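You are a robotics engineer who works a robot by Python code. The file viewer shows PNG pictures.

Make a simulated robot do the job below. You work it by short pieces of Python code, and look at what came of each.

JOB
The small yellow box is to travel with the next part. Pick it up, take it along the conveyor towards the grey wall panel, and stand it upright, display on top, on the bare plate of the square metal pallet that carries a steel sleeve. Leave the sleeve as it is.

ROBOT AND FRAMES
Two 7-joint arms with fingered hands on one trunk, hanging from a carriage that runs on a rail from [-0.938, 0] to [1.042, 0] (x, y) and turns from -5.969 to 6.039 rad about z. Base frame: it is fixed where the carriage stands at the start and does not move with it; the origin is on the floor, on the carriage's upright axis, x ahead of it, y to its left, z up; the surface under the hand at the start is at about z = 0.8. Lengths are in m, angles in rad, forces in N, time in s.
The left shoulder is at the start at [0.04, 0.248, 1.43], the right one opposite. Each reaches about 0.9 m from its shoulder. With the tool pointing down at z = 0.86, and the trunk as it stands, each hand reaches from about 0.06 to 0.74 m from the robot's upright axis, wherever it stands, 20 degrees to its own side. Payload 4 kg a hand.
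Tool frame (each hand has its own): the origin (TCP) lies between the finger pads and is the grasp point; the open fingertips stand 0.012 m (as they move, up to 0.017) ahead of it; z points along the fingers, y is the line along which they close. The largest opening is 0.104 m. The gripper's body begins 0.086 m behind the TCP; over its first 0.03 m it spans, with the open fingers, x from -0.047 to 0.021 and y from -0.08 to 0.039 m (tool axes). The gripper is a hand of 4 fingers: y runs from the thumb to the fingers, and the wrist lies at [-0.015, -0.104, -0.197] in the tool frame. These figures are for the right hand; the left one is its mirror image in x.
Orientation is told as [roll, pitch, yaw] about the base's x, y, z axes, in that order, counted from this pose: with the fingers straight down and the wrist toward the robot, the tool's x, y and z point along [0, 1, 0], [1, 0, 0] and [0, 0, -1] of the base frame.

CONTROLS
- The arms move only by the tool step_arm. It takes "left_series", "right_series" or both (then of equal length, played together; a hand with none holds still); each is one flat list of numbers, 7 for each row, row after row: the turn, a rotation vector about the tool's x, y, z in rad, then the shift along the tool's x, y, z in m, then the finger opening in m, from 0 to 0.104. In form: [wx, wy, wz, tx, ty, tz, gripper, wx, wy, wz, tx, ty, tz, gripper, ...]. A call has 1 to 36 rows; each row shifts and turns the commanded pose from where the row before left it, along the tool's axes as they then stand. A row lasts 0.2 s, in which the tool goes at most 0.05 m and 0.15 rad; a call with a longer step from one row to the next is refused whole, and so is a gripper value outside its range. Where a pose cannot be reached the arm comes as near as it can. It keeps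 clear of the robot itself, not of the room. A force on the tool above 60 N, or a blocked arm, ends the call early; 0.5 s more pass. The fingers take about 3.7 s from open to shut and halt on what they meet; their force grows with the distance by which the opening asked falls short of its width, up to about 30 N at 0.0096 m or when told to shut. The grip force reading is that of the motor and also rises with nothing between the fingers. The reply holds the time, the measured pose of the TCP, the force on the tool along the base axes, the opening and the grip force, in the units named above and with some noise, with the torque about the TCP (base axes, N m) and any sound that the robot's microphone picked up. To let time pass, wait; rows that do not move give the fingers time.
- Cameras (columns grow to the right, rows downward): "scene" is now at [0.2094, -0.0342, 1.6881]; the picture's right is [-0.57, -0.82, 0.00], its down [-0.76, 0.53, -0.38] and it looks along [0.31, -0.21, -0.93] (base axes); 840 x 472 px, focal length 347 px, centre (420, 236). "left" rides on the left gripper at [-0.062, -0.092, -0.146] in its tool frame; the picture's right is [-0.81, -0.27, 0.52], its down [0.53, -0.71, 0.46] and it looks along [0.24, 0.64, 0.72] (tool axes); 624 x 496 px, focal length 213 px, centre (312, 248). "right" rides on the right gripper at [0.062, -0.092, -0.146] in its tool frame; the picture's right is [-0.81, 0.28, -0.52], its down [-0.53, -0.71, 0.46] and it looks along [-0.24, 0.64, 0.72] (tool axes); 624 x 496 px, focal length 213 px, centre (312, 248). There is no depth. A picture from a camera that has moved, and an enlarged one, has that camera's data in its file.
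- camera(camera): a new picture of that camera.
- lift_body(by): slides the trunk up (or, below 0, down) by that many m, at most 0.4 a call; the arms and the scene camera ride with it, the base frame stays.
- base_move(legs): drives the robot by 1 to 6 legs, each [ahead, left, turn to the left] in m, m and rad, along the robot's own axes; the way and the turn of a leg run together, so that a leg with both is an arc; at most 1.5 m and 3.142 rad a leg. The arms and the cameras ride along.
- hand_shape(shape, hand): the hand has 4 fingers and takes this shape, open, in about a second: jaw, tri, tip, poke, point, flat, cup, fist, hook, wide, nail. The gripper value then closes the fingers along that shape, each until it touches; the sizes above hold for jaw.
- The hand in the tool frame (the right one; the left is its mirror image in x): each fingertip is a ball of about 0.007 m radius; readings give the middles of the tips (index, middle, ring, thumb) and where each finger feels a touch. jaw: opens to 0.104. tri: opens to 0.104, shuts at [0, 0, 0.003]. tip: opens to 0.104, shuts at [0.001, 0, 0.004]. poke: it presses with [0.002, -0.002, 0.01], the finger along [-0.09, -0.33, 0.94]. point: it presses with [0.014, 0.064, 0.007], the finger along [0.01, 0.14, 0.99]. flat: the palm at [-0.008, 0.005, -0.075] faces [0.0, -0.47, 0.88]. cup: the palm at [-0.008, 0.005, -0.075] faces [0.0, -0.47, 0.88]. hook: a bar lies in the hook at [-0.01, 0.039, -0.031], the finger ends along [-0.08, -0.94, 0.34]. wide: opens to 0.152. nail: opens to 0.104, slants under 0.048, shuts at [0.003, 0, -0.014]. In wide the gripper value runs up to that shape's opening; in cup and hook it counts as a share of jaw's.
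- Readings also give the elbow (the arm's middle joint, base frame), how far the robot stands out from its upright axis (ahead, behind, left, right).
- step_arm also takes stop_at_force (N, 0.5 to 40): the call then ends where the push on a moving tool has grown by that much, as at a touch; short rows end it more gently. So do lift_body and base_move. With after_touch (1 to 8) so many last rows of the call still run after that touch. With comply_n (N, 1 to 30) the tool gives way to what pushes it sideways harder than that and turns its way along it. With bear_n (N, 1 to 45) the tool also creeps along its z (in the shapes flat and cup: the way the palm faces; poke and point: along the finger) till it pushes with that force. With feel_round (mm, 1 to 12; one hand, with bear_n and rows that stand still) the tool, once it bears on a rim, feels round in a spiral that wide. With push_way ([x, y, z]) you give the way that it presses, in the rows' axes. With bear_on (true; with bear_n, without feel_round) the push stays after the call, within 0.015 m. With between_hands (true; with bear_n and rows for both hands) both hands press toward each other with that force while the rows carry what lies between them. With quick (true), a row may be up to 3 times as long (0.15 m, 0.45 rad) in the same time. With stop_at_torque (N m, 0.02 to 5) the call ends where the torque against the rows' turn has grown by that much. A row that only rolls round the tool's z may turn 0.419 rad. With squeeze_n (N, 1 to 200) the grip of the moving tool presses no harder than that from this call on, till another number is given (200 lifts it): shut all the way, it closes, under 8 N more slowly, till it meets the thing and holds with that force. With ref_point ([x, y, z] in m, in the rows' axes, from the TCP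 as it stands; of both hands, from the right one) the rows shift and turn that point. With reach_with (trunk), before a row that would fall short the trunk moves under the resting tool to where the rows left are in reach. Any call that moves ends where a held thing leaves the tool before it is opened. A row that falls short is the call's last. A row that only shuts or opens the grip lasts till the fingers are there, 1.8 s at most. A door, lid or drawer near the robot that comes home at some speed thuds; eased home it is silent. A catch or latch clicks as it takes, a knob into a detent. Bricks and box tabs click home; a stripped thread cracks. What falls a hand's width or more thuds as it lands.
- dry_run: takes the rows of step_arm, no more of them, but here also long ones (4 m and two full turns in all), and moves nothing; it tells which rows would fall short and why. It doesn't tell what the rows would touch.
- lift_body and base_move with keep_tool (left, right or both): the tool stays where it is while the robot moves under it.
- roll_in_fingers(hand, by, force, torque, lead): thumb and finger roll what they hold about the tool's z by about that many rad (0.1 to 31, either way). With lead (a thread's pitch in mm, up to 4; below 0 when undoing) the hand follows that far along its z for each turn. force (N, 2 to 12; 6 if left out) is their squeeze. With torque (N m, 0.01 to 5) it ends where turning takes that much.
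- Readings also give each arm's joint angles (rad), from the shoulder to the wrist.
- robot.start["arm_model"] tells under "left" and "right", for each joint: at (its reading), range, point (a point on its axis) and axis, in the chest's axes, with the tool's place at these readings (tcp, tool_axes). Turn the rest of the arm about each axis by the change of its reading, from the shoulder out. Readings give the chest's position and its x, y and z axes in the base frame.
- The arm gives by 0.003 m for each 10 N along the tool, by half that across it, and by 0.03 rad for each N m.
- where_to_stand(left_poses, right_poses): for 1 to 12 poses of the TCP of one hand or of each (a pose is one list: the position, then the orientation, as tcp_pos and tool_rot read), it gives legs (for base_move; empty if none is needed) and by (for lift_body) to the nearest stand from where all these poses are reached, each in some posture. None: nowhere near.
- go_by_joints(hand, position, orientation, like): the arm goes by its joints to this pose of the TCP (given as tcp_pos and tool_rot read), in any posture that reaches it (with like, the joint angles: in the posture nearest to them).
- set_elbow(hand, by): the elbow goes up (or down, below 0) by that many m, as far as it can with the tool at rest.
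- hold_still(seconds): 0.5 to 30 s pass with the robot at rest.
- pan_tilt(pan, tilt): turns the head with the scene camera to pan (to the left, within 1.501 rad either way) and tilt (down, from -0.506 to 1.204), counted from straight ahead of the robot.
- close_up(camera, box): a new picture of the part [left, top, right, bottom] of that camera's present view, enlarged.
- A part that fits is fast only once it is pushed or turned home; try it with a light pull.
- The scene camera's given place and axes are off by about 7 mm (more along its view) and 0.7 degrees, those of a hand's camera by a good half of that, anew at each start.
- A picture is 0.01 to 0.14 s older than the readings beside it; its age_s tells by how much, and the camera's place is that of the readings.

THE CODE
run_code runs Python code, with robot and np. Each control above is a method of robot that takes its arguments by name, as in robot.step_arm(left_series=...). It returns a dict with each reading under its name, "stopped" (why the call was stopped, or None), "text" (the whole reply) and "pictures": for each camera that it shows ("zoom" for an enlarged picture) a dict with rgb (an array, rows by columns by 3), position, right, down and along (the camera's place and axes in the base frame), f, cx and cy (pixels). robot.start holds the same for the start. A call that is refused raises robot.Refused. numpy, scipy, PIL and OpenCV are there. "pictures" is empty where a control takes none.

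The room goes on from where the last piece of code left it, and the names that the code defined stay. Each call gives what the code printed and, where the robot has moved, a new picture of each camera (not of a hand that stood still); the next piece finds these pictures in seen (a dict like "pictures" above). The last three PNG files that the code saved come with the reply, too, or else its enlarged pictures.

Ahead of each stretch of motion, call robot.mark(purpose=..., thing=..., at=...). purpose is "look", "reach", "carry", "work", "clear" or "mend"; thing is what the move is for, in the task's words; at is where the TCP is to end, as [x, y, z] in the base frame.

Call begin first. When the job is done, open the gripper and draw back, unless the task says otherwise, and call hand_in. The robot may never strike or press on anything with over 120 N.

Request:
begin()

```text
The code runs in /workdir/runs/start0.
t: 0.0
left_tcp_pos: [0.5716, 0.0396, 1.0485]
left_tool_rot: [0.0, 0.001, 0.0]
left_force: [0.1, 0.5, -0.1]
left_torque: [0.03, -0.03, 0.03]
left_grip_width: 0.1037
left_finger_force: 0.1
left_shape: jaw
left_fingertips: [[-0.0055, 0.0586, 0.0032], [0.0113, 0.0583, 0.0041], [0.028, 0.0596, -0.001], [0.0004, -0.0588, 0.0023]]
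left_joint angles: [0.695, 0.34, -0.993, 1.653, 0.229, -1.396, 0.974]
left_elbow: [0.2528, 0.3349, 1.1964]
right_tcp_pos: [0.3245, -0.3241, 1.0492]
right_tool_rot: [-0.001, -0.001, 0.002]
right_force: [-0.7, -0.6, 0.7]
right_torque: [0.01, 0.0, -0.01]
right_grip_width: 0.1042
right_finger_force: 0.0
right_shape: jaw
right_fingertips: [[0.0058, 0.0578, 0.0029], [-0.0108, 0.059, 0.0048], [-0.0278, 0.0588, 0.0003], [-0.0002, -0.0595, 0.0015]]
right_joint angles: [-0.307, 1.806, -0.543, 2.501, 0.086, -0.796, 1.712]
right_elbow: [0.0836, -0.5666, 1.4802]
trunk travel left (down, up): [-0.552, 0.211]
robot x, y, heading: [-0.0023, 0.0011, -0.0]
stands out: [0.647, 0.094, 0.41, 0.645]
chest position: [-0.0014, 0.0005, 1.4296]
chest axes: [[1.0, 0.0, 0.0], [0.0, 1.0, 0.0], [0.0, 0.0, 1.0]]
head pan, tilt: [-0.606, 1.183]
at 0 s; pictures: scene, right, left
```

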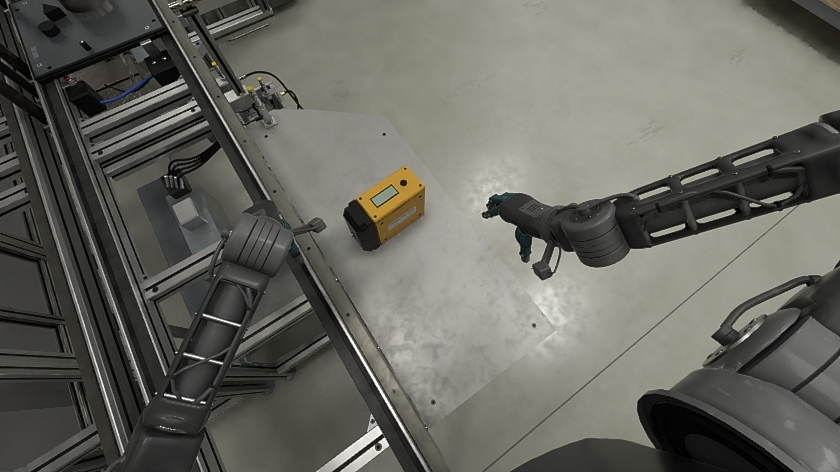

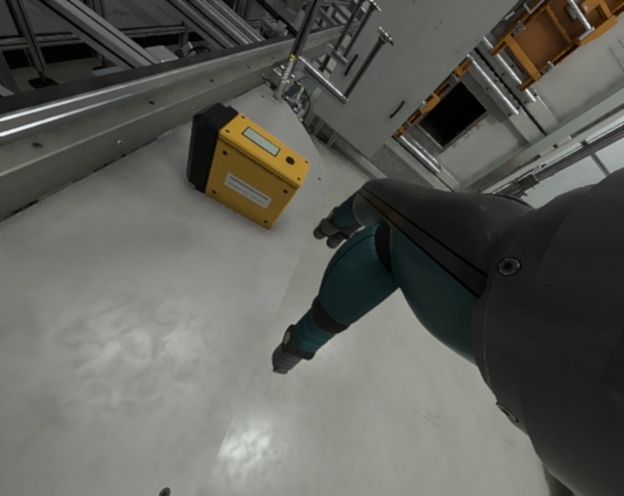

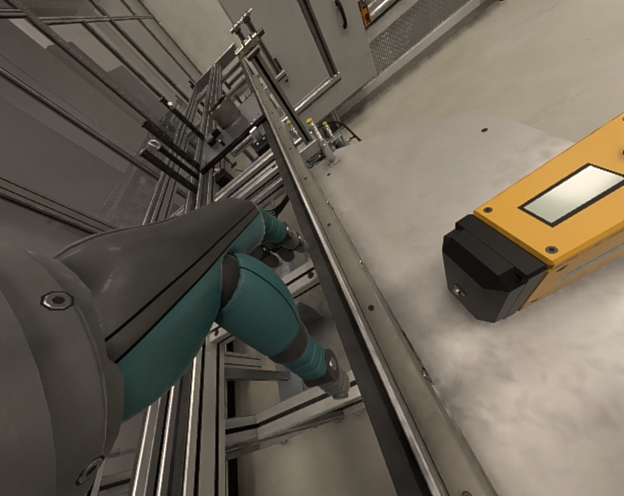

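```python
from PIL import Image
import numpy as np, json
S=robot.start
print(S.keys())
for k,p in S['pictures'].items():
    print(k,{a:(b if a!='rgb' else b.shape) for a,b in p.items()})
print(S['arm_model'])
r=robot.close_up(camera='scene',box=[320,145,450,265])
z_box=r['pictures']['zoom']; print(r['text'])
Image.fromarray(z_box['rgb']).save('z_box.png')
r=robot.close_up(camera='scene',box=[0,0,220,124])
z_pal=r['pictures']['zoom']
Image.fromarray(z_pal['rgb']).save('z_pal.png')
r=robot.close_up(camera='right',box=[170,90,330,240])
z_boxr=r['pictures']['zoom']
Image.fromarray(z_boxr['rgb']).save('z_boxr.png')
for p in (z_box,z_pal,z_boxr): print({a:(b if a!='rgb' else b.shape) for a,b in p.items()})
```

```text
dict_keys(['stopped', 'text', 't', 'left_tcp_pos', 'left_tool_rot', 'left_force', 'left_torque', 'left_grip_width', 'left_finger_force', 'left_shape', 'left_fingertips', 'left_joint angles', 'left_elbow', 'right_tcp_pos', 'right_tool_rot', 'right_force', 'right_torque', 'right_grip_width', 'right_finger_force', 'right_shape', 'right_fingertips', 'right_joint angles', 'right_elbow', 'trunk travel left (down, up)', 'robot x, y, heading', 'stands out', 'chest position', 'chest axes', 'head pan, tilt', 'pictures', 'arm_model'])
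scene {'position': array([ 0.2094, -0.0342,  1.6881]), 'right': array([-0.5694, -0.822 ,  0.    ]), 'down': array([-0.7613,  0.5273, -0.3774]), 'along': array([ 0.3102, -0.2149, -0.9261]), 'f': 346.8, 'cx': 420.0, 'cy': 236.0, 'age_s': 0.094, 'rgb': (472, 840, 3)}
right {'position': array([ 0.234 , -0.2629,  1.1987]), 'right': array([ 0.2759, -0.8099,  0.5176]), 'down': array([-0.7123, -0.5339, -0.4558]), 'along': array([ 0.6455, -0.243 , -0.7241]), 'f': 213.1, 'cx': 312.0, 'cy': 248.0, 'age_s': 0.108, 'rgb': (496, 624, 3)}
left {'position': array([ 0.479 , -0.023 ,  1.1938]), 'right': array([-0.2761, -0.81  , -0.5174]), 'down': array([-0.7138,  0.5333, -0.4539]), 'along': array([ 0.6436,  0.2441, -0.7253]), 'f': 213.1, 'cx': 312.0, 'cy': 248.0, 'age_s': 0.106, 'rgb': (496, 624, 3)}
{'left': {'at': [0.69516, 0.34121, -0.99292, 1.65352, 0.22934, -1.39591, 0.97372], 'range': [[-1.15192, 2.96706], [-0.40143, 2.56563], [-2.56563, 2.56563], [0.03491, 2.51327], [-2.86234, 2.86234], [-2.00713, 2.00713], [-3.00197, 3.00197]], 'point': [[0.04, 0.1765, 0.0], [0.04, 0.2483, 0.0], [0.0988, 0.2808, -0.0704], [0.2543, 0.3326, -0.2307], [0.3359, 0.2492, -0.2307], [0.4666, 0.0546, -0.1843], [0.4997, 0.0546, -0.2282]], 'axis': [[0.0, -1.0, 0.0], [0.7679, 0.0, 0.6405], [-0.6036, -0.3346, 0.7237], [-0.5261, -0.5148, -0.6769], [-0.5471, 0.8143, -0.194], [-0.6604, -0.5623, -0.4977], [-0.6017, -0.0004, 0.7987]], 'slides': [False, False, False, False, False, False, False], 'tcp': [0.571, 0.0396, -0.3816], 'tool_axes': [[-0.0003, 1.0, 0.0002], [1.0, 0.0003, -0.0002], [-0.0002, 0.0002, -1.0]]}, 'right': {'at': [-0.30648, 1.80676, -0.54315, 2.50071, 0.08622, -0.79535, 1.71217], 'range': [[-1.15192, 2.96706], [-0.40143, 2.56563], [-2.56563, 2.56563], [0.03491, 2.51327], [-2.86234, 2.86234], [-2.00713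, 2.00713], [-3.00197, 3.00197]], 'point': [[0.04, -0.1765, 0.0], [0.04, -0.2483, 0.0], [0.0469, -0.3429, 0.0217], [0.0833, -0.5675, 0.0496], [0.1393, -0.5088, -0.0341], [0.2208, -0.3398, -0.1822], [0.2539, -0.3398, -0.2261]], 'axis': [[0.0, -1.0, 0.0], [-0.9534, 0.0, 0.3016], [0.0705, -0.9723, 0.2228], [0.7439, 0.2001, 0.6377], [0.3409, 0.7071, -0.6195], [0.7906, 0.1409, 0.5959], [0.6018, 0.0002, -0.7986]], 'slides': [False, False, False, False, False, False, False], 'tcp': [0.3253, -0.3247, -0.3795], 'tool_axes': [[-0.0001, 1.0, 0.0001], [1.0, 0.0001, 0.0], [0.0, 0.0001, -1.0]]}}
3.93 times; it has an f, cx and cy of its own
{'position': array([ 0.2094, -0.0342,  1.6881]), 'right': array([-0.5694, -0.822 ,  0.    ]), 'down': array([-0.7613,  0.5273, -0.3774]), 'along': array([ 0.3102, -0.2149, -0.9261]), 'f': 1364.0, 'cx': 557.7, 'cy': 357.9, 'age_s': 0.094, 'rgb': (472, 840, 3)}
{'position': array([ 0.2094, -0.0342,  1.6881]), 'right': array([-0.5694, -0.822 ,  0.    ]), 'down': array([-0.7613,  0.5273, -0.3774]), 'along': array([ 0.3102, -0.2149, -0.9261]), 'f': 1320.0, 'cx': 1598.7, 'cy': 898.3, 'age_s': 0.094, 'rgb': (472, 840, 3)}
{'position': array([ 0.234 , -0.2629,  1.1987]), 'right': array([ 0.2759, -0.8099,  0.5176]), 'down': array([-0.7123, -0.5339, -0.4558]), 'along': array([ 0.6455, -0.243 , -0.7241]), 'f': 704.7, 'cx': 517.0, 'cy': 522.5, 'age_s': 0.108, 'rgb': (496, 624, 3)}
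at 0 s; pictures: z_box.png, z_pal.png, z_boxr.png
```

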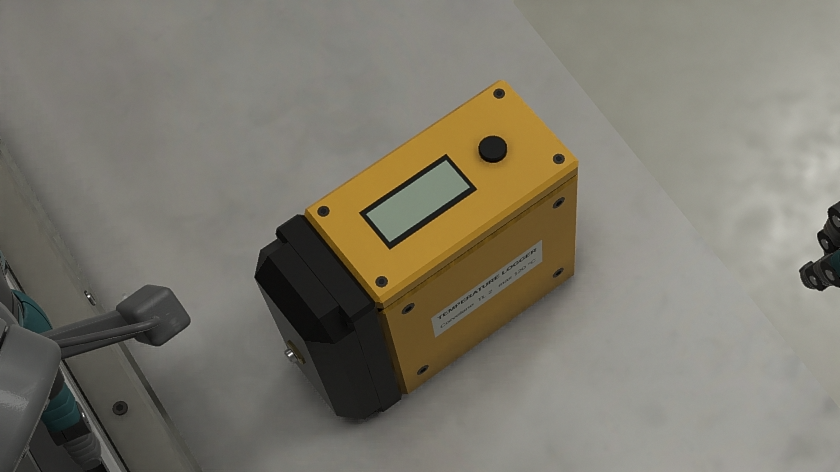

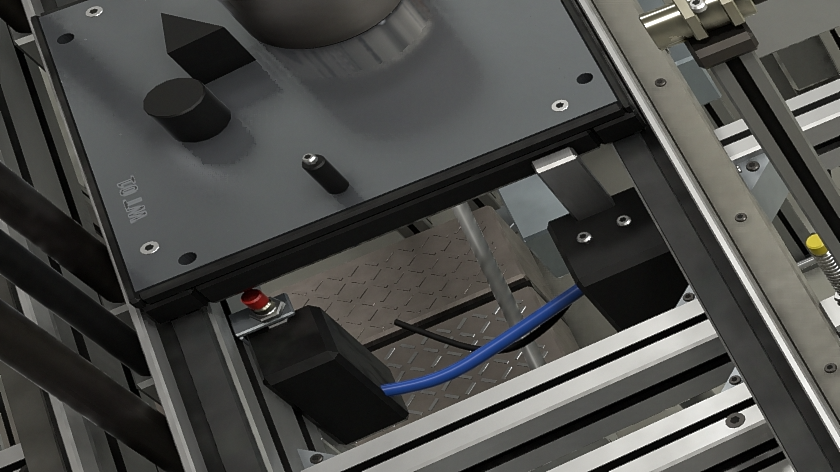

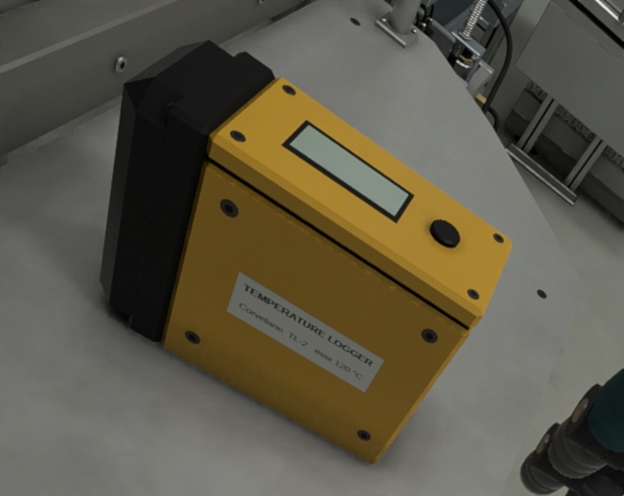

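```python
r=robot.close_up(camera='left',box=[430,100,624,330])
z_boxl=r['pictures']['zoom']
Image.fromarray(z_boxl['rgb']).save('z_boxl.png')
r=robot.close_up(camera='left',box=[160,60,290,190])
z_pall=r['pictures']['zoom']
Image.fromarray(z_pall['rgb']).save('z_pall.png')
robot.mark(purpose='look',thing='pallet with the steel sleeve',at=[0.3245,-0.3241,1.0492])
r=robot.pan_tilt(pan=0.1,tilt=0.75)
print(r['text'])
```

```text
t: 1.5
left_tcp_pos: [0.5715, 0.0396, 1.0485]
left_tool_rot: [0.0, 0.001, 0.0]
left_force: [-0.7, 0.8, -0.4]
left_torque: [0.01, 0.01, 0.0]
left_grip_width: 0.1037
left_finger_force: 0.0
left_shape: jaw
left_fingertips: [[-0.0055, 0.0586, 0.0032], [0.0113, 0.0583, 0.0041], [0.028, 0.0596, -0.001], [0.0004, -0.0588, 0.0023]]
left_joint angles: [0.695, 0.34, -0.993, 1.653, 0.229, -1.396, 0.974]
left_elbow: [0.2528, 0.3349, 1.1964]
right_tcp_pos: [0.3245, -0.3241, 1.0492]
right_tool_rot: [-0.001, -0.001, 0.002]
right_force: [-0.2, -0.1, 0.6]
right_torque: [0.01, 0.04, -0.02]
right_grip_width: 0.1042
right_finger_force: 0.1
right_shape: jaw
right_fingertips: [[0.0058, 0.0578, 0.0029], [-0.0108, 0.059, 0.0048], [-0.0278, 0.0588, 0.0003], [-0.0002, -0.0595, 0.0015]]
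right_joint angles: [-0.307, 1.806, -0.543, 2.501, 0.086, -0.796, 1.712]
right_elbow: [0.0836, -0.5666, 1.4802]
trunk travel left (down, up): [-0.552, 0.211]
robot x, y, heading: [-0.0023, 0.0011, -0.0]
stands out: [0.647, 0.094, 0.41, 0.645]
chest position: [-0.0014, 0.0005, 1.4296]
chest axes: [[1.0, 0.0, 0.0], [0.0, 1.0, 0.0], [0.0, 0.0, 1.0]]
head pan, tilt: [0.099, 0.75]
at 1 s; pictures: scene, z_boxl.png, z_pall.png
```

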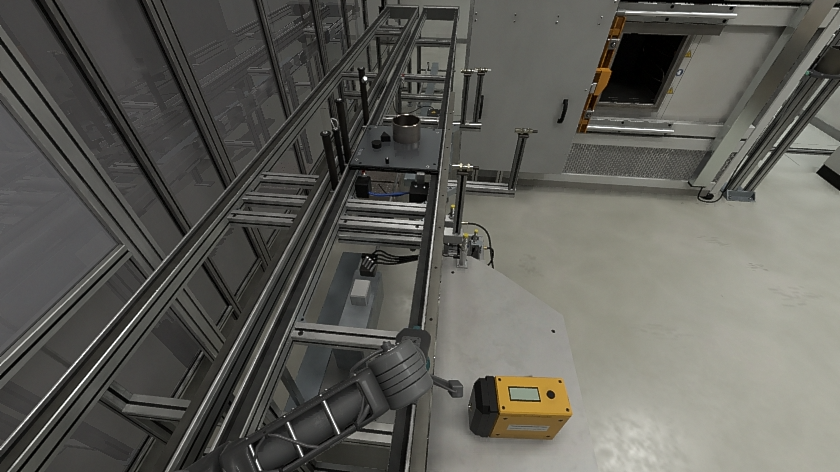

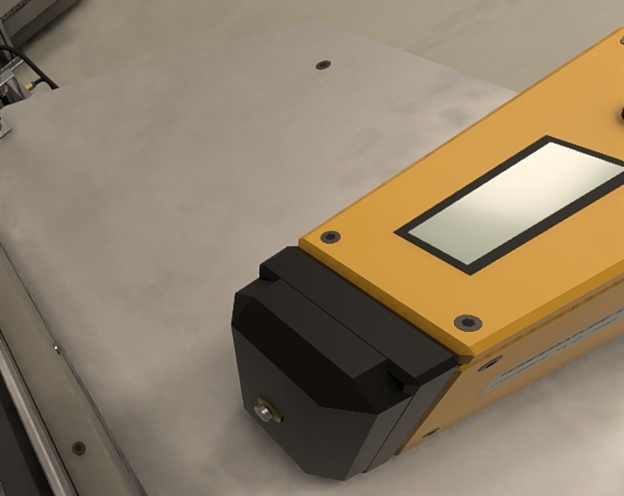

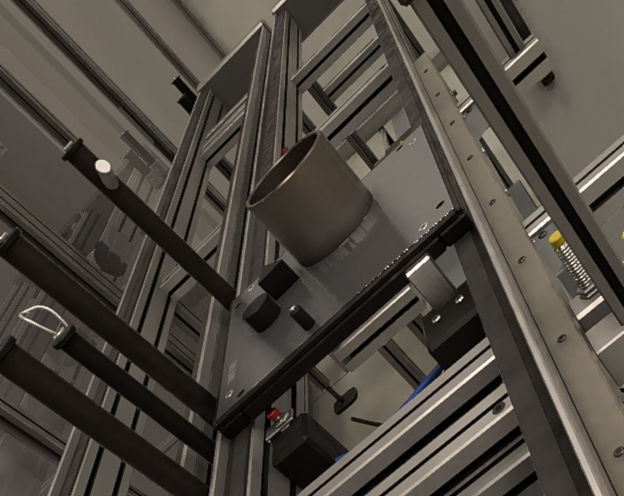

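```python
sc1=seen['scene']
print({a:(b if a!='rgb' else b.shape) for a,b in sc1.items()})
def cu(cam,box,name):
    r=robot.close_up(camera=cam,box=box); p=r['pictures']['zoom']
    Image.fromarray(p['rgb']).save(name+'.png'); print(name,p['f'],p['cx'],p['cy']); return p
z_pal1=cu('scene',[325,100,465,180],'z_pal1')
z_env1=cu('scene',[290,50,570,280],'z_env1')
z_box1=cu('scene',[450,365,590,445],'z_box1')
```

```text
{'position': array([0.2483, 0.0088, 1.7208]), 'right': array([ 0.0989, -0.9951,  0.    ]), 'down': array([-0.6793, -0.0675, -0.7308]), 'along': array([ 0.7272,  0.0723, -0.6826]), 'f': 346.8, 'cx': 420.0, 'cy': 236.0, 'age_s': 0.095, 'rgb': (472, 840, 3)}
z_pal1 2046.0 567.5 802.4
z_env1 711.6 399.5 381.7
z_box1 2046.0 -170.0 -761.1
at 1 s; pictures: z_pal1.png, z_env1.png, z_box1.png
```

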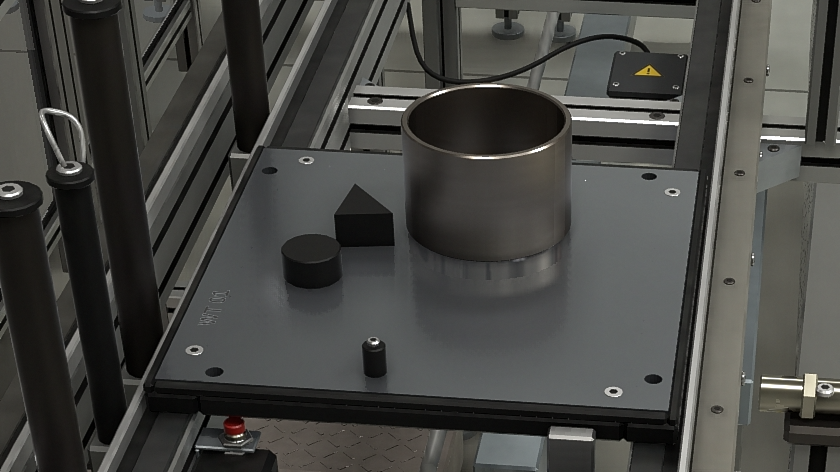

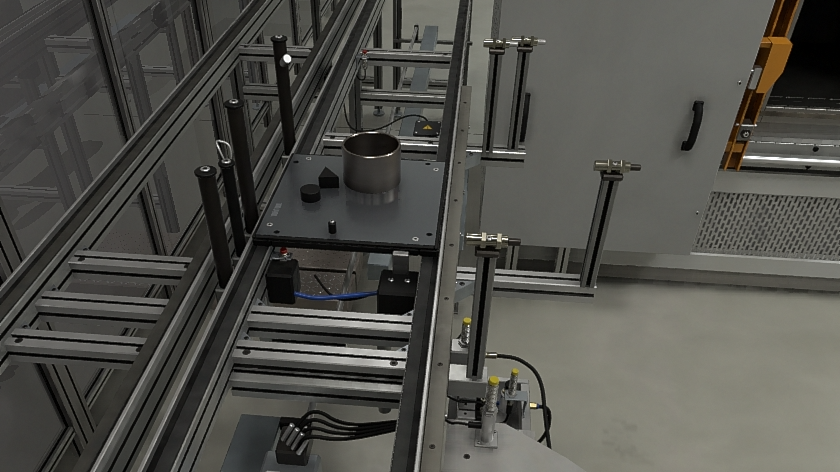

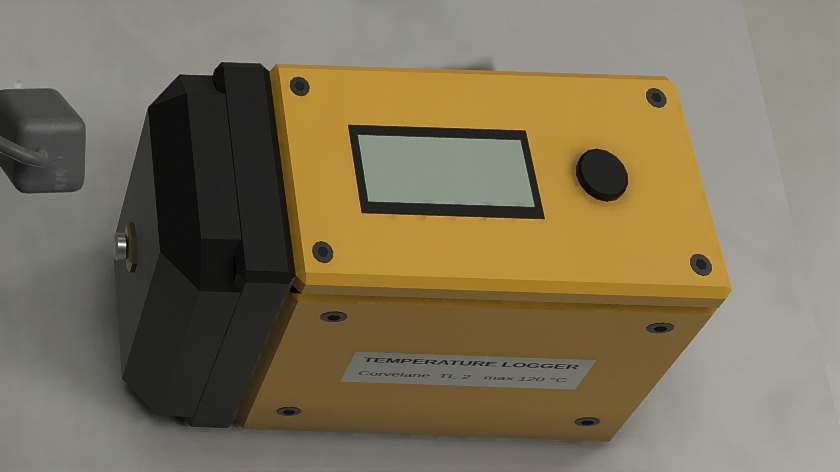

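```python
np.set_printoptions(precision=4,suppress=True)
def ray(p,uv):
    d=p['along']+p['right']*(uv[0]-p['cx'])/p['f']+p['down']*(uv[1]-p['cy'])/p['f']
    return np.array(p['position']),d/np.linalg.norm(d)
def tri(obs):
    A=np.zeros((3,3));b=np.zeros(3);R=[ray(p,uv) for p,uv in obs]
    for o,d in R:
        M=np.eye(3)-np.outer(d,d);A+=M;b+=M@o
    x=np.linalg.solve(A,b)
    return x,np.array([np.linalg.norm(np.cross(x-o,d)) for o,d in R])
def onz(p,uv,z):
    o,d=ray(p,uv);return o+d*(z-o[2])/d[2]
def proj(p,x):
    v=np.array(x)-p['position'];a=v@p['along']
    return np.array([p['cx']+p['f']*(v@p['right'])/a,p['cy']+p['f']*(v@p['down'])/a])
boxobs={
'A':[(z_box,(381,282)),(z_boxr,(237,136)),(z_boxl,(468,323)),(z_box1,(322,252))],
'B':[(z_box,(323,211)),(z_boxr,(289,90)),(z_boxl,(330,237)),(z_box1,(299,86))],
'C':[(z_box,(499,93)),(z_boxr,(498,238)),(z_box1,(656,97))],
'D':[(z_box,(559,159)),(z_boxr,(473,294)),(z_box1,(701,264))],
'sUL':[(z_box,(408,308)),(z_boxr,(229,208)),(z_boxl,(489,364)),(z_box1,(333,317))],
'sUR':[(z_box,(559,203)),(z_boxr,(429,336)),(z_box1,(660,328))],
'sLL':[(z_box,(423,370)),(z_boxr,(193,337)),(z_boxl,(431,433)),(z_box1,(289,411))],
'sLR':[(z_box,(558,273)),(z_boxr,(364,435)),(z_box1,(587,422))],
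'bR':[(z_box,(574,277)),(z_boxr,(375,463)),(z_box1,(610,441))],
'bL':[(z_box,(405,394)),(z_boxr,(163,346)),(z_box1,(243,428)),(z_boxl,(400,455))],
'button':[(z_box,(492,148)),(z_boxr,(445,232)),(z_box1,(602,174))],
'plug':[(z_box,(289,354)),(z_boxl,(261,412)),(z_box1,(116,247))],
'd1':[(z_box,(360,212)),(z_boxr,(306,120)),(z_boxl,(393,233)),(z_box1,(348,125))],
'd2':[(z_box,(447,154)),(z_boxr,(414,196)),(z_boxl,(547,135)),(z_box1,(526,130))],
'd4':[(z_box,(390,249)),(z_boxr,(282,145)),(z_boxl,(472,275)),(z_box1,(361,213))],
}
P={}
for k,o in boxobs.items():
    P[k],e=tri(o);print(k,P[k],e)
palobs={
'screwNL':[(z_pal,(149,247)),(z_pal1,(194,350)),(z_pall,(229,394))],
'screwNR':[(z_pal,(560,105)),(z_pal1,(613,392)),(z_pall,(423,226))],
'screwFL':[(z_pal,(94,12)),(z_pal1,(306,160)),(z_pall,(244,304))],
'screwFR':[(z_pal1,(673,192)),(z_pall,(412,142))],
'pin':[(z_pal,(310,159)),(z_pal1,(373,341)),(z_pall,(293,309))],
'red':[(z_pal,(253,298)),(z_pal1,(233,421)),(z_pall,(271,413))],
}
for k,o in palobs.items():
    P[k],e=tri(o);print(k,P[k],e)
```

```text
A [ 0.5419 -0.1382  0.9727] [0.0061 0.0011 0.0078 0.0048]
B [ 0.6013 -0.1344  0.9712] [0.0065 0.001  0.0084 0.0048]
C [ 0.614  -0.2661  0.9716] [0.0047 0.001  0.0037]
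D [ 0.5552 -0.2705  0.9712] [0.0042 0.0004 0.0038]
sUL [ 0.5326 -0.1467  0.9414] [0.0066 0.0016 0.008  0.0048]
sUR [ 0.5448 -0.2634  0.9389] [0.0043 0.0003 0.004 ]
sLL [ 0.532  -0.1464  0.8431] [0.0064 0.0025 0.0082 0.0053]
sLR [ 0.5455 -0.2633  0.8379] [0.0043 0.0003 0.0044]
bR [ 0.5463 -0.278   0.8168] [0.0031 0.0022 0.0047]
bL [ 0.531  -0.1313  0.8228] [0.0061 0.0029 0.005  0.0079]
button [ 0.5828 -0.2407  0.9734] [0.0045 0.0007 0.0037]
plug [ 0.553  -0.0706  0.934 ] [0.0083 0.0057 0.0043]
d1 [ 0.5882 -0.1514  0.9714] [0.007  0.001  0.0086 0.005 ]
d2 [ 0.593  -0.2157  0.971 ] [0.0063 0.0015 0.0085 0.0047]
d4 [ 0.5569 -0.1535  0.9725] [0.0065 0.0013 0.0081 0.005 ]
screwNL [1.5889 0.4278 0.9061] [0.0115 0.0018 0.0114]
screwNR [1.5793 0.105  0.8977] [0.0097 0.002  0.0078]
screwFL [1.9108 0.4125 0.9029] [0.0207 0.0093 0.0297]
screwFR [1.9066 0.0862 0.896 ] [0.0045 0.0045]
pin [1.5817 0.287  0.9268] [0.0106 0.0013 0.0102]
red [1.5452 0.392  0.8711] [0.0117 0.0032 0.012 ]
at 1 s; pictures: none, as the robot has not moved
```

```python
z_post1=cu('scene',[420,110,560,280],'z_post1')
z_postl=cu('left',[200,0,360,175],'z_postl')
z_postr=cu('right',[250,0,410,125],'z_postr')
```

```text
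z_post1 962.8 225.6 349.8
z_postl 604.0 402.7 702.9
z_postr 831.2 241.8 967.2
at 1 s; pictures: z_post1.png, z_postl.png, z_postr.png
```

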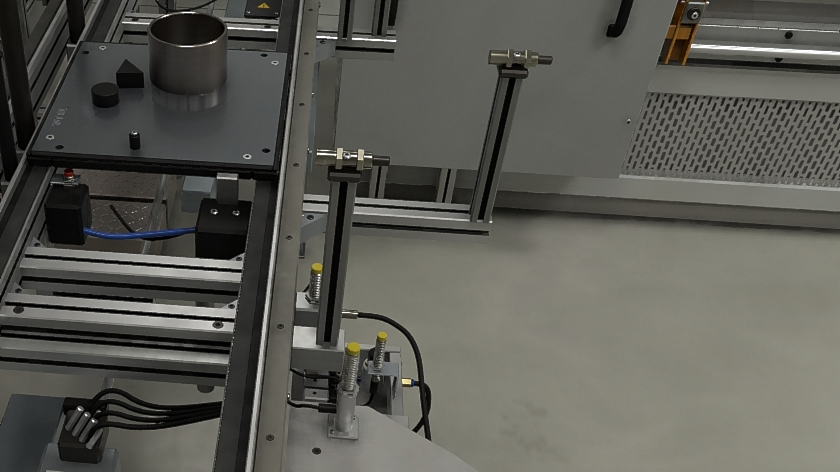

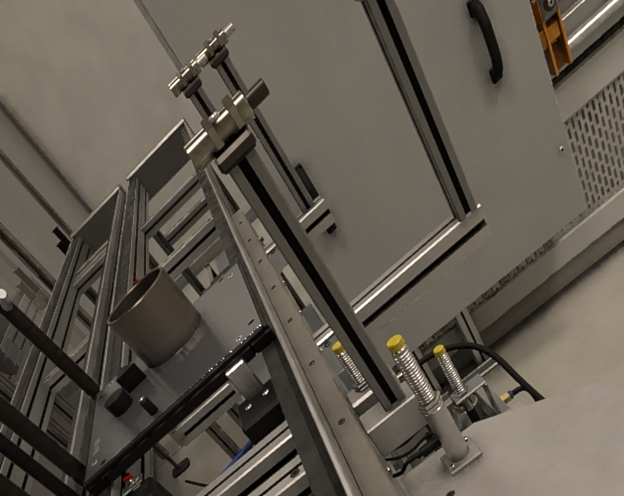

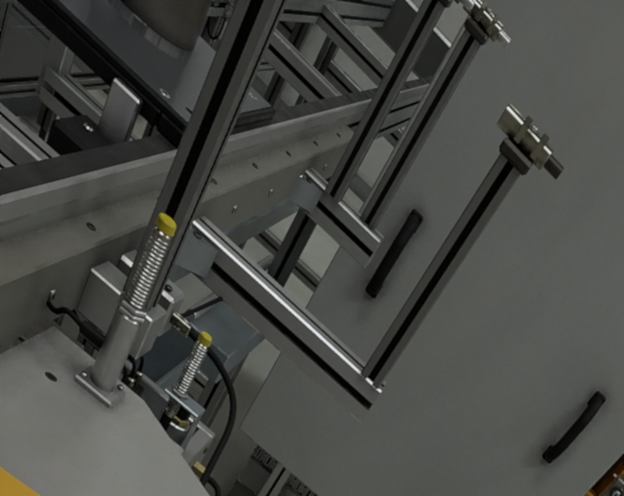

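```python
from scipy.optimize import least_squares
from scipy.spatial.transform import Rotation as Rot
sc0=S['pictures']['scene'];r0=S['pictures']['right'];l0=S['pictures']['left']
for p in (sc0,sc1,z_box,z_pal,z_pal1,z_env1,z_box1,z_post1): p['cam']='scene'
for p in (r0,z_boxr,z_postr): p['cam']='right'
for p in (l0,z_boxl,z_pall,z_postl): p['cam']='left'
obs=dict(boxobs); obs.update({k:v for k,v in palobs.items() if k!='screwFL'})
obs['screwNR']=obs['screwNR']+[(z_postr,(165,93))]
obs['screwFR']=obs['screwFR']+[(z_postr,(253,98))]
obs.update({
'yel1':[(z_post1,(353,346)),(z_postl,(395,340)),(z_postr,(168,219)),(sc0,(251,88))],
'yel2':[(z_post1,(382,335)),(z_postl,(438,348)),(z_postr,(206,335))],
'yel3':[(z_post1,(317,266)),(z_postl,(335,344)),(z_pall,(555,236)),(z_pal,(815,241))],
'post1_tipL':[(z_post1,(317,157)),(z_postl,(191,158)),(z_pal,(646,31))],
'post1_tipR':[(z_post1,(389,161)),(z_postl,(265,87))],
'post2_tipR':[(z_post1,(552,60)),(z_postr,(560,173))],
'post2_foot':[(z_post1,(489,235)),(z_postl,(485,224)),(z_postr,(370,409))],
'handle_low':[(z_post1,(612,34)),(z_postl,(497,80)),(z_postr,(548,458))],
'tscrew':[(z_post1,(317,451)),(z_postr,(51,376)),(z_boxr,(355,22))],
'tscrew2':[(sc1,(553.5,331)),(sc0,(384,134)),(z_boxr,(542,294)),(z_boxl,(323,65))],
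})
def corr(p,c):
    M=np.array([p['right'],p['down'],p['along']]).T
    q=dict(p); q['position']=p['position']+M@c[:3]
    M2=M@Rot.from_rotvec(c[3:]).as_matrix()
    q['right'],q['down'],q['along']=M2.T
    return q
cams=['scene','right','left']
def bundle(obs,level=[]):
    keys=list(obs)
    x0=np.concatenate([np.zeros(18)]+[tri(obs[k])[0] for k in keys])
    sig=np.array([.005,.005,.008,.009,.009,.009]+[.003,.003,.004,.005,.005,.005]*2)
    def res(x):
        C={c:x[6*i:6*i+6] for i,c in enumerate(cams)}
        out=list(x[:18]/sig); cache={}
        X={k:x[18+3*i:21+3*i] for i,k in enumerate(keys)}
        for k in keys:
            for p,uv in obs[k]:
                if id(p) not in cache: cache[id(p)]=corr(p,C[p['cam']])
                s=np.hypot(1.2,0.0008*p['f'])
                out+=list((proj(cache[id(p)],X[k])-uv)/s)
        for g in level:
            zz=np.array([X[k][2] for k in g]); out+=list((zz-zz.mean())/0.0005)
        return np.array(out)
    s=least_squares(res,x0,loss='soft_l1')
    C={c:s.x[6*i:6*i+6] for i,c in enumerate(cams)}
    X={k:s.x[18+3*i:21+3*i] for i,k in enumerate(keys)}
    cov=np.linalg.inv(s.jac.T@s.jac); sd=np.sqrt(np.diag(cov))
    for i,k in enumerate(keys):
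        print(k,X[k],'sd',sd[18+3*i:21+3*i],[round(float(np.linalg.norm(proj(corr(p,C[p['cam']]),X[k])-uv)),1) for p,uv in obs[k]])
    print(C)
    return C,X
obs['screwFL']=palobs['screwFL'][:2]
levels=[['A','B','C','D'],['screwNL','screwNR','screwFR','screwFL'],['tscrew','tscrew2']]
C,X=bundle(obs,levels)
def cc(p): return corr(p,C[p['cam']])
import cv2
def topview(p,z,xr,yr,s=1600,name='top.png'):
    q=cc(p)
    xs=np.arange(xr[1],xr[0],-1/s);ys=np.arange(yr[1],yr[0],-1/s)
    XX,YY=np.meshgrid(xs,ys,indexing='ij')
    V=np.stack([XX,YY,np.full_like(XX,z)],-1)-q['position']
    a=V@q['along']
    u=q['cx']+q['f']*(V@q['right'])/a; v=q['cy']+q['f']*(V@q['down'])/a
    im=cv2.remap(np.ascontiguousarray(p['rgb']),u.astype('f4'),v.astype('f4'),cv2.INTER_LINEAR)
    for x in np.arange(np.ceil(xr[0]*20)/20,xr[1],0.05):
        r_=int((xr[1]-x)*s); cv2.line(im,(0,r_),(im.shape[1],r_),(0,160,0),1); cv2.putText(im,'%.2f'%x,(2,r_-2),0,0.45,(255,255,0),1)
    for y in np.arange(np.ceil(yr[0]*20)/20,yr[1],0.05):
        c_=int((yr[1]-y)*s); cv2.line(im,(c_,0),(c_,im.shape[0]),(0,160,0),1); cv2.putText(im,'%.2f'%y,(c_+2,12),0,0.45,(255,255,0),1)
    Image.fromarray(im).save(name); return im
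_=topview(z_pal1,X['screwNR'][2],(1.48,2.0),(0.0,0.52))
```

```text
A [ 0.5417 -0.1387  0.9701] sd [0.003  0.0026 0.0038] [0.5, 0.2, 0.3, 0.2]
B [ 0.6009 -0.1342  0.9701] sd [0.0033 0.0027 0.0038] [0.2, 0.2, 0.2, 0.4]
C [ 0.611  -0.2656  0.97  ] sd [0.0037 0.0033 0.0039] [0.1, 0.5, 0.4]
D [ 0.5521 -0.2702  0.97  ] sd [0.0035 0.0033 0.0039] [0.6, 0.2, 0.7]
sUL [ 0.5326 -0.1473  0.9382] sd [0.0031 0.0027 0.004 ] [0.6, 0.5, 0.5, 0.8]
sUR [ 0.5414 -0.2631  0.9381] sd [0.0035 0.0032 0.0042] [0.3, 0.2, 0.5]
sLL [ 0.5324 -0.1473  0.8386] sd [0.0032 0.0027 0.0047] [0.3, 0.3, 0.6, 0.8]
sLR [ 0.5412 -0.2629  0.8384] sd [0.0038 0.0033 0.0051] [0.4, 0.1, 0.5]
bR [ 0.5426 -0.2778  0.817 ] sd [0.0039 0.0034 0.0054] [3.3, 2.4, 0.3]
bL [ 0.5309 -0.1326  0.8183] sd [0.0032 0.0026 0.0048] [3.2, 0.6, 0.3, 0.8]
button [ 0.5793 -0.2402  0.9722] sd [0.0035 0.0031 0.004 ] [0.5, 0.1, 0.4]
plug [ 0.5681 -0.0754  0.889 ] sd [0.0037 0.0025 0.0074] [2.1, 0.4, 2.4]
d1 [ 0.588  -0.1512  0.9699] sd [0.0033 0.0027 0.0039] [1.2, 0.3, 0.5, 0.2]
d2 [ 0.5929 -0.2159  0.97  ] sd [0.0035 0.003  0.0039] [0.6, 0.5, 0.1, 1.2]
d4 [ 0.5567 -0.1539  0.9705] sd [0.0032 0.0027 0.0038] [0.2, 0.6, 0.2, 1.5]
screwNL [1.5542 0.424  0.9183] sd [0.0118 0.0058 0.0061] [0.4, 1.0, 0.3]
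screwNR [1.5327 0.1074 0.9184] sd [0.0121 0.0046 0.006 ] [0.4, 1.1, 0.7, 0.5]
screwFR [1.8488 0.0862 0.9183] sd [0.0157 0.0056 0.0061] [0.3, 0.4, 1.2]
pin [1.5415 0.2849 0.9421] sd [0.0123 0.0052 0.0061] [0.3, 0.5, 0.1]
red [1.508  0.3871 0.8857] sd [0.0124 0.0058 0.0068] [1.1, 2.6, 0.4]
yel1 [ 1.0746 -0.0582  0.9566] sd [0.0073 0.0034 0.0046] [1.5, 1.0, 0.3, 1.3]
yel2 [ 1.1983 -0.1023  0.8682] sd [0.0087 0.0038 0.0055] [0.3, 0.5, 0.5]
yel3 [ 1.2773 -0.0104  0.913 ] sd [0.0097 0.0038 0.0058] [0.2, 1.4, 0.9, 0.2]
post1_tipL [1.2003 0.0033 1.1313] sd [0.0078 0.0037 0.004 ] [1.6, 0.4, 1.3]
post1_tipR [ 1.2026 -0.0791  1.129 ] sd [0.0083 0.0039 0.004 ] [0.3, 0.2]
post2_tipR [ 1.5072 -0.3052  1.1148] sd [0.0121 0.0053 0.0048] [0.4, 0.3]
post2_foot [ 1.4992 -0.2748  0.827 ] sd [0.0132 0.0052 0.0067] [1.0, 1.2, 0.9]
handle_low [ 2.5446 -0.6876  0.6939] sd [0.0337 0.0116 0.012 ] [0.1, 0.5, 0.5]
tscrew [ 1.0357 -0.0259  0.8136] sd [0.0067 0.0033 0.0053] [0.7, 0.6, 0.3]
tscrew2 [ 0.8399 -0.331   0.8135] sd [0.0056 0.0042 0.0053] [0.3, 0.3, 0.6, 0.2]
screwFL [1.8699 0.4033 0.9184] sd [0.0153 0.0069 0.0061] [0.2, 0.3]
{'scene': array([ 0.0008,  0.005 , -0.0018, -0.0013, -0.0017, -0.0106]), 'right': array([-0.0013,  0.0019, -0.0007, -0.0021, -0.0019,  0.0043]), 'left': array([-0.004 , -0.0041,  0.0006,  0.0056,  0.0018, -0.0072])}
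at 1 s; pictures: top.png
```

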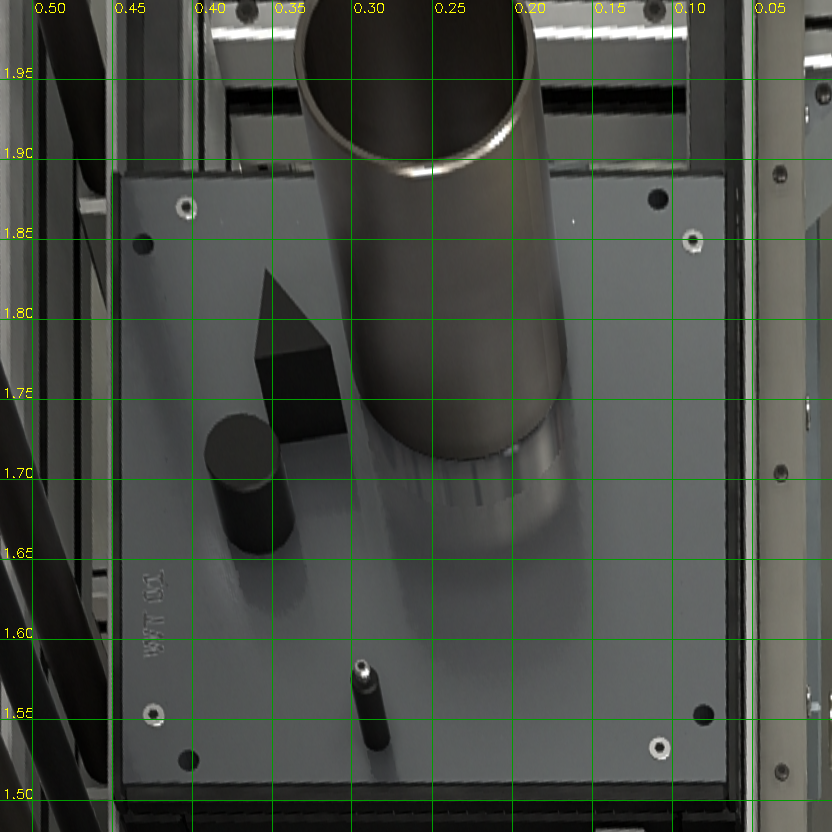

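```python
z_th=cu('right',[250,170,450,390],'z_th'); z_th['cam']='right'
R0=np.array([[0,1,0],[1,0,0],[0,0,-1.]]).T
def Rtool(rpy): return Rot.from_euler('xyz',rpy).as_matrix()@R0
Rt=Rtool(S['right_tool_rot']);pt=np.array(S['right_tcp_pos'])
for t in S['right_fingertips']:
    w=pt+Rt@np.array(t); print(proj(cc(z_th),w),proj(z_th,w),proj(cc(sc0),w),proj(sc0,w))
im=Image.fromarray(sc0['rgb']).crop((470,175,600,290)).resize((910,805),Image.BICUBIC); im.save('hand_sc.png')
for k,o in {'bp1':[(z_env1,(205,169)),(z_pall,(3,345))],'bp2':[(z_env1,(226,161)),(z_pall,(61,336))],'bp3':[(z_env1,(233,102)),(z_pall,(7,239))],'bp4':[(z_env1,(279,38)),(z_pall,(70,148))]}.items():
    print(k,tri([(cc(p),uv) for p,uv in o]))
```

```text
z_th 480.5 226.3 175.9
[244.8541 156.0212] [241.2651 161.2977] [486.2879 214.6825] [486.0322 216.8385]
[271.6469 175.1892] [268.131  180.5224] [492.0817 210.5638] [491.7861 212.6322]
[305.5424 190.1456] [302.0663 195.6529] [499.0161 205.5075] [498.6768 207.4959]
[167.0265 432.1026] [160.3572 440.9307] [526.3395 257.9401] [526.6576 259.8915]
bp1 (array([1.4164, 0.4845, 1.1113]), array([0.0037, 0.0037]))
bp2 (array([1.5218, 0.4858, 1.0742]), array([0.0004, 0.0004]))
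bp3 (array([1.6232, 0.4855, 1.1518]), array([0.0025, 0.0025]))
bp4 (array([2.0054, 0.4835, 1.1535]), array([0.0001, 0.0001]))
at 1 s; pictures: z_th.png, hand_sc.png
```

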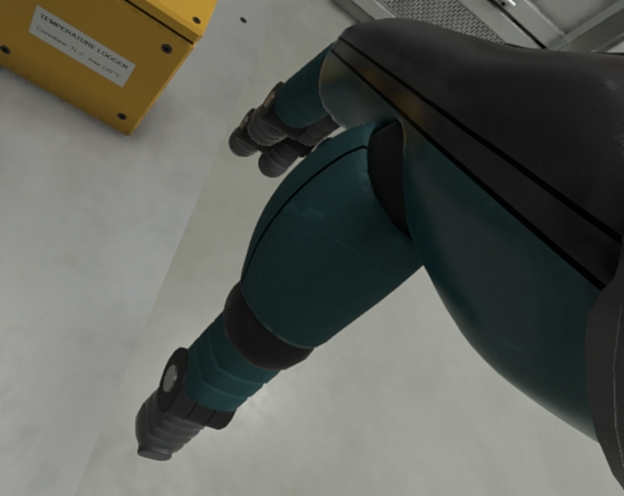

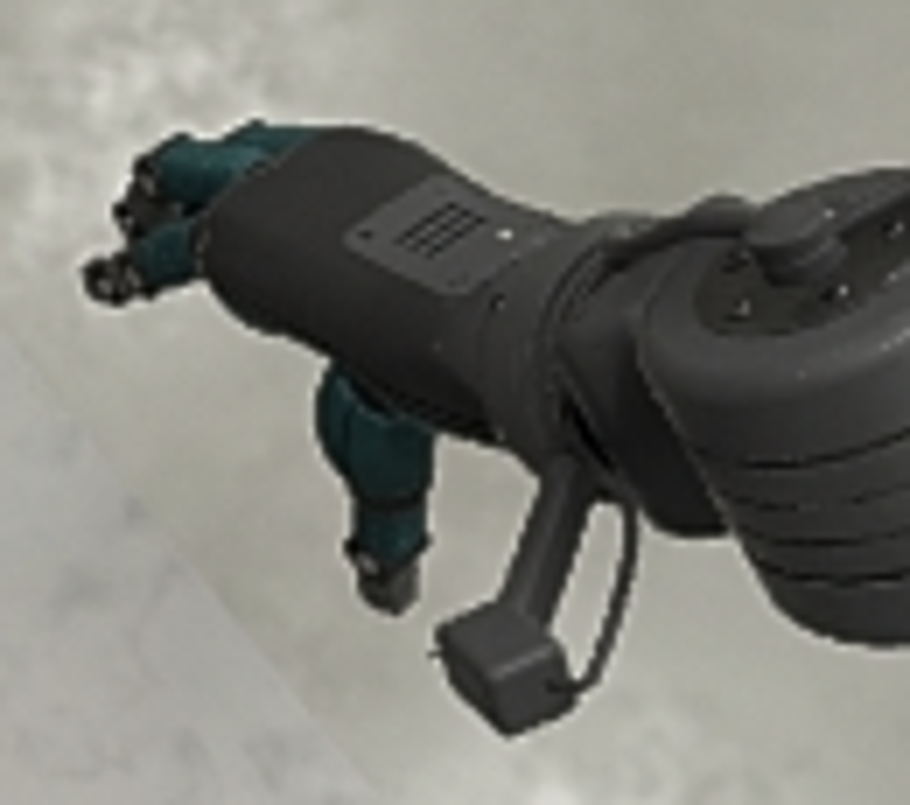

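```python
def ontool(p,uv,x0=0.0):
    o,d=ray(cc(p),uv);o=Rt.T@(o-pt);d=Rt.T@d
    return o+d*(x0-o[0])/d[0]
for n,uv,x0 in [('tip',(163,432),0),('ip',(200,392),0),('mcp',(265,325),-0.002),('mid',(320,250),-0.004),('base',(395,185),-0.006)]:
    print(n,ontool(z_th,uv,x0))
for n,a,b in [('ip',(200,392),(388,555)),('mcp',(265,325),(388,500)),('mid',(320,250),(378,420))]:
    x,e=tri([(cc(z_th),a),(cc(sc0),(470+b[0]/7,175+b[1]/7))]);print(n,Rt.T@(x-pt),e)
cen=np.mean([X[k] for k in 'ABCD'],0)
u=(X['A']+X['B']-X['C']-X['D']);u[2]=0;u/=np.linalg.norm(u);nrm=np.array([u[1],-u[0],0]);byaw=np.arctan2(nrm[1],nrm[0])
print(cen,u,byaw)
Rb=np.array([nrm,u,[0,0,1]]).T
for k in boxobs: print(k,Rb.T@(X[k]-cen))
for n,o in {'capfar':[(z_box1,(149,107)),(z_boxl,(232,322))],'capnear':[(z_box1,(191,298)),(z_boxl,(378,414))],'capbot':[(z_box1,(150,416)),(z_boxl,(343,480))]}.items():
    x,e=tri([(cc(p),uv) for p,uv in o]);print(n,Rb.T@(x-cen),e)

def rows_from(p0,R0_,poses,grips):
    out=[];p=np.array(p0);R=R0_
    for (q,Q),g in zip(poses,grips):
        out+=list(Rot.from_matrix(R.T@Q).as_rotvec())+list(R.T@(q-p))+[g]; p=q;R=Q
    return [float(v) for v in out]
G=cen+u*0.022+np.array([0,0,-0.032]);print('G',G)
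Rg=Rtool([0,0,byaw])
print(robot.dry_run(right_series=rows_from(pt,Rt,[(G+[0,0,0.09],Rg),(G,Rg),(G+[0,0,0.15],Rg)],[.104]*3))['text'])
print(robot.where_to_stand(right_poses=[[1.62,0.19,1.04,0,0,0],[1.62,0.19,1.2,0,0,0]])['text'])
```

```text
tip [ 0.     -0.0594  0.0041]
ip [ 0.     -0.0494 -0.0134]
mcp [-0.002  -0.0331 -0.0376]
mid [-0.004  -0.0132 -0.0542]
base [-0.006  -0.0018 -0.0791]
ip [ 0.0112 -0.0564 -0.0344] [0.0015 0.0015]
mcp [ 0.0168 -0.049  -0.0673] [0.0016 0.0016]
mid [ 0.0114 -0.0322 -0.0769] [0.0002 0.0002]
[ 0.5764 -0.2022  0.9701] [-0.0777  0.997   0.    ] 0.07776671866657871
A [-0.0296  0.066   0.0001]
B [ 0.0296  0.0659 -0.    ]
C [ 0.0296 -0.0659 -0.    ]
D [-0.0296 -0.0659 -0.    ]
sUL [-0.0394  0.0582 -0.0318]
sUR [-0.0397 -0.058  -0.0319]
sLL [-0.0397  0.0581 -0.1315]
sLR [-0.0398 -0.0578 -0.1316]
bR [-0.0396 -0.0727 -0.1531]
bL [-0.04    0.0729 -0.1518]
button [-0.0001 -0.0382  0.0022]
plug [ 0.0015  0.127  -0.0811]
d1 [ 0.0155  0.0499 -0.0001]
d2 [ 0.0153 -0.0149 -0.    ]
d4 [-0.0159  0.0497  0.0004]
capfar [ 0.0247  0.1207 -0.0099] [0.0004 0.0004]
capnear [-0.0402  0.1097 -0.013 ] [0.002 0.002]
capbot [-0.0387  0.1093 -0.1439] [0.0014 0.0014]
G [ 0.5747 -0.1802  0.9381]
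every row is in reach
right fingertips at the last pose, as now bent (base frame): [[0.633, -0.171, 1.086], [0.635, -0.188, 1.085], [0.637, -0.205, 1.089], [0.517, -0.186, 1.087]]
legs: [[0.9747, 0.0003, 0.0], [0.0, 0.0, 0.524]]
by: -0.1
at 1 s; pictures: scene
```

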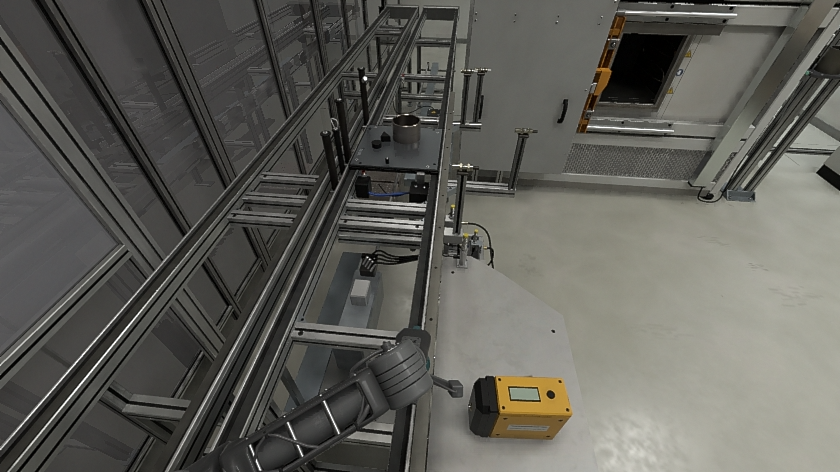

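```python
from scipy.spatial.transform import Slerp
last=dict(S)
def upd(r):
    global last
    last=r; return r
def show(r,keys=('t','stopped','right_tcp_pos','right_tool_rot','right_force','right_torque','right_grip_width','right_finger_force','right_elbow','left_tcp_pos','robot x, y, heading','chest position')):
    for k in keys: print(k,r.get(k))
def bez(ctrl,s):
    c=[np.array(x,float) for x in ctrl]
    while len(c)>1: c=[a*(1-s)+b*s for a,b in zip(c[:-1],c[1:])]
    return c[0]
def path(ctrl,rpy,n,g0,g1=None,start=None):
    p0=np.array(last['right_tcp_pos']);Ra=Rtool(last['right_tool_rot'])
    if start is not None: p0,Ra=start
    ss=np.linspace(0,1,400);pts=np.array([bez([p0]+list(ctrl),s) for s in ss])
    L=np.r_[0,np.cumsum(np.linalg.norm(np.diff(pts,axis=0),axis=1))];L/=L[-1]
    sl=Slerp([0,1],Rot.from_matrix([Ra,Rtool(rpy)]))
    t=np.arange(1,n+1)/n; e=t*t*(3-2*t)
    poses=[(bez([p0]+list(ctrl),np.interp(x,L,ss)),sl(x).as_matrix()) for x in e]
    g1=g0 if g1 is None else g1
    rows=rows_from(p0,Ra,poses,[g0+(g1-g0)*x for x in t])
    a=np.array(rows).reshape(-1,7);print('max step',np.linalg.norm(a[:,3:6],axis=1).max(),np.linalg.norm(a[:,:3],axis=1).max())
    return rows
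# reach check of the later placing pose, relative to the trunk
print(robot.dry_run(right_series=rows_from(pt,Rt,[(G+[0,0,0.08],Rg),(G,Rg),(G+[0,0,0.05],Rg),(np.array([0.61,-0.18,0.97]),Rtool([0,0,-0.6])),(np.array([0.61,-0.18,0.87]),Rtool([0,0,-0.6]))],[.104]*5))['text'])
G=cen+u*0.024+np.array([0,0,-0.025])
pre=G+[0,0,0.06]
robot.mark(purpose='reach',thing='small yellow box',at=[float(v) for v in G])
rows=path([[pre[0]-0.04,pre[1]-0.02,1.06],[pre[0],pre[1],1.06],pre],[0,0,byaw],12,0.104)
r=upd(robot.step_arm(right_series=rows));show(r);print(pre)
```

```text
every row is in reach
right fingertips at the last pose, as now bent (base frame): [[0.662, -0.209, 0.868], [0.653, -0.223, 0.867], [0.644, -0.237, 0.871], [0.562, -0.148, 0.869]]
max step 0.03921441652129277 0.009384842382897428
t 4.2
stopped None
right_tcp_pos [0.5767, -0.1802, 1.0066]
right_tool_rot [0.001, 0.001, 0.075]
right_force [0.0, 0.0, 0.4]
right_torque [-0.02, -0.05, -0.01]
right_grip_width 0.1042
right_finger_force 0.0
right_elbow [0.1863, -0.4085, 1.1868]
left_tcp_pos [0.5717, 0.0394, 1.0486]
robot x, y, heading [-0.0023, 0.0011, -0.0]
chest position [-0.0013, 0.0004, 1.4296]
[ 0.5746 -0.1782  1.0051]
at 4 s; pictures: scene, right
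```

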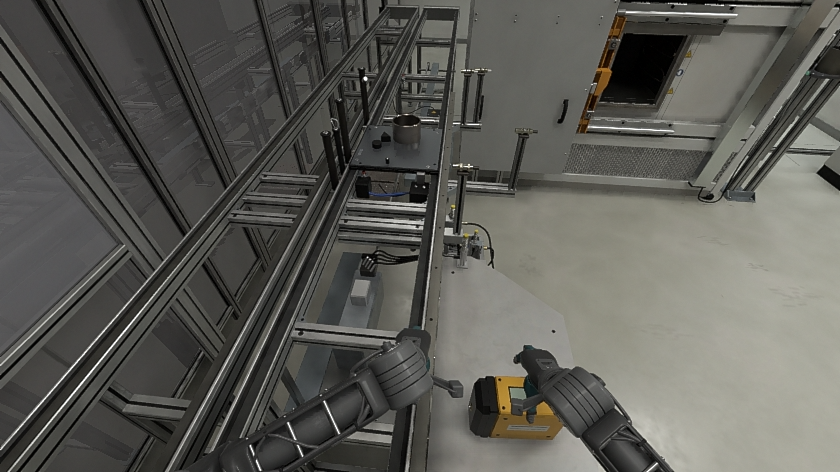

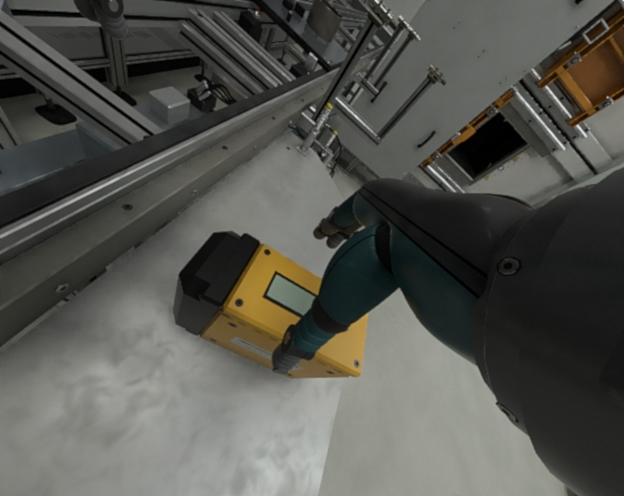

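```python
z_g=cu('right',[165,215,385,390],'z_g');z_g['cam']='right'
for k in ('A','B','D','sUL','d1','d4'): print(k,proj(cc(z_g),X[k]))
z_g2=cu('right',[280,0,460,160],'z_g2');z_g2['cam']='right'
for k in ('yel1','yel2','post2_tipR','post2_foot','tscrew','screwNR','handle_low','post1_tipR'): print(k,proj(cc(z_g2),X[k]))
```

```text
z_g 604.0 416.9 93.5
A [210.6075 255.3851]
B [291.9552 108.4694]
D [549.8364 429.0638]
sUL [191.7421 318.3644]
d1 [314.9581 161.9745]
d4 [278.4774 240.0985]
z_g2 660.7 132.2 768.8
yel1 [191.2357 323.0376]
yel2 [208.0506 407.1796]
post2_tipR [550.2307 256.1654]
post2_foot [339.0978 448.2722]
tscrew [ 60.0016 457.8631]
screwNR [172.0612 171.331 ]
handle_low [463.0154 452.818 ]
post1_tipR [396.7075  80.6424]
at 4 s; pictures: z_g.png, z_g2.png
```

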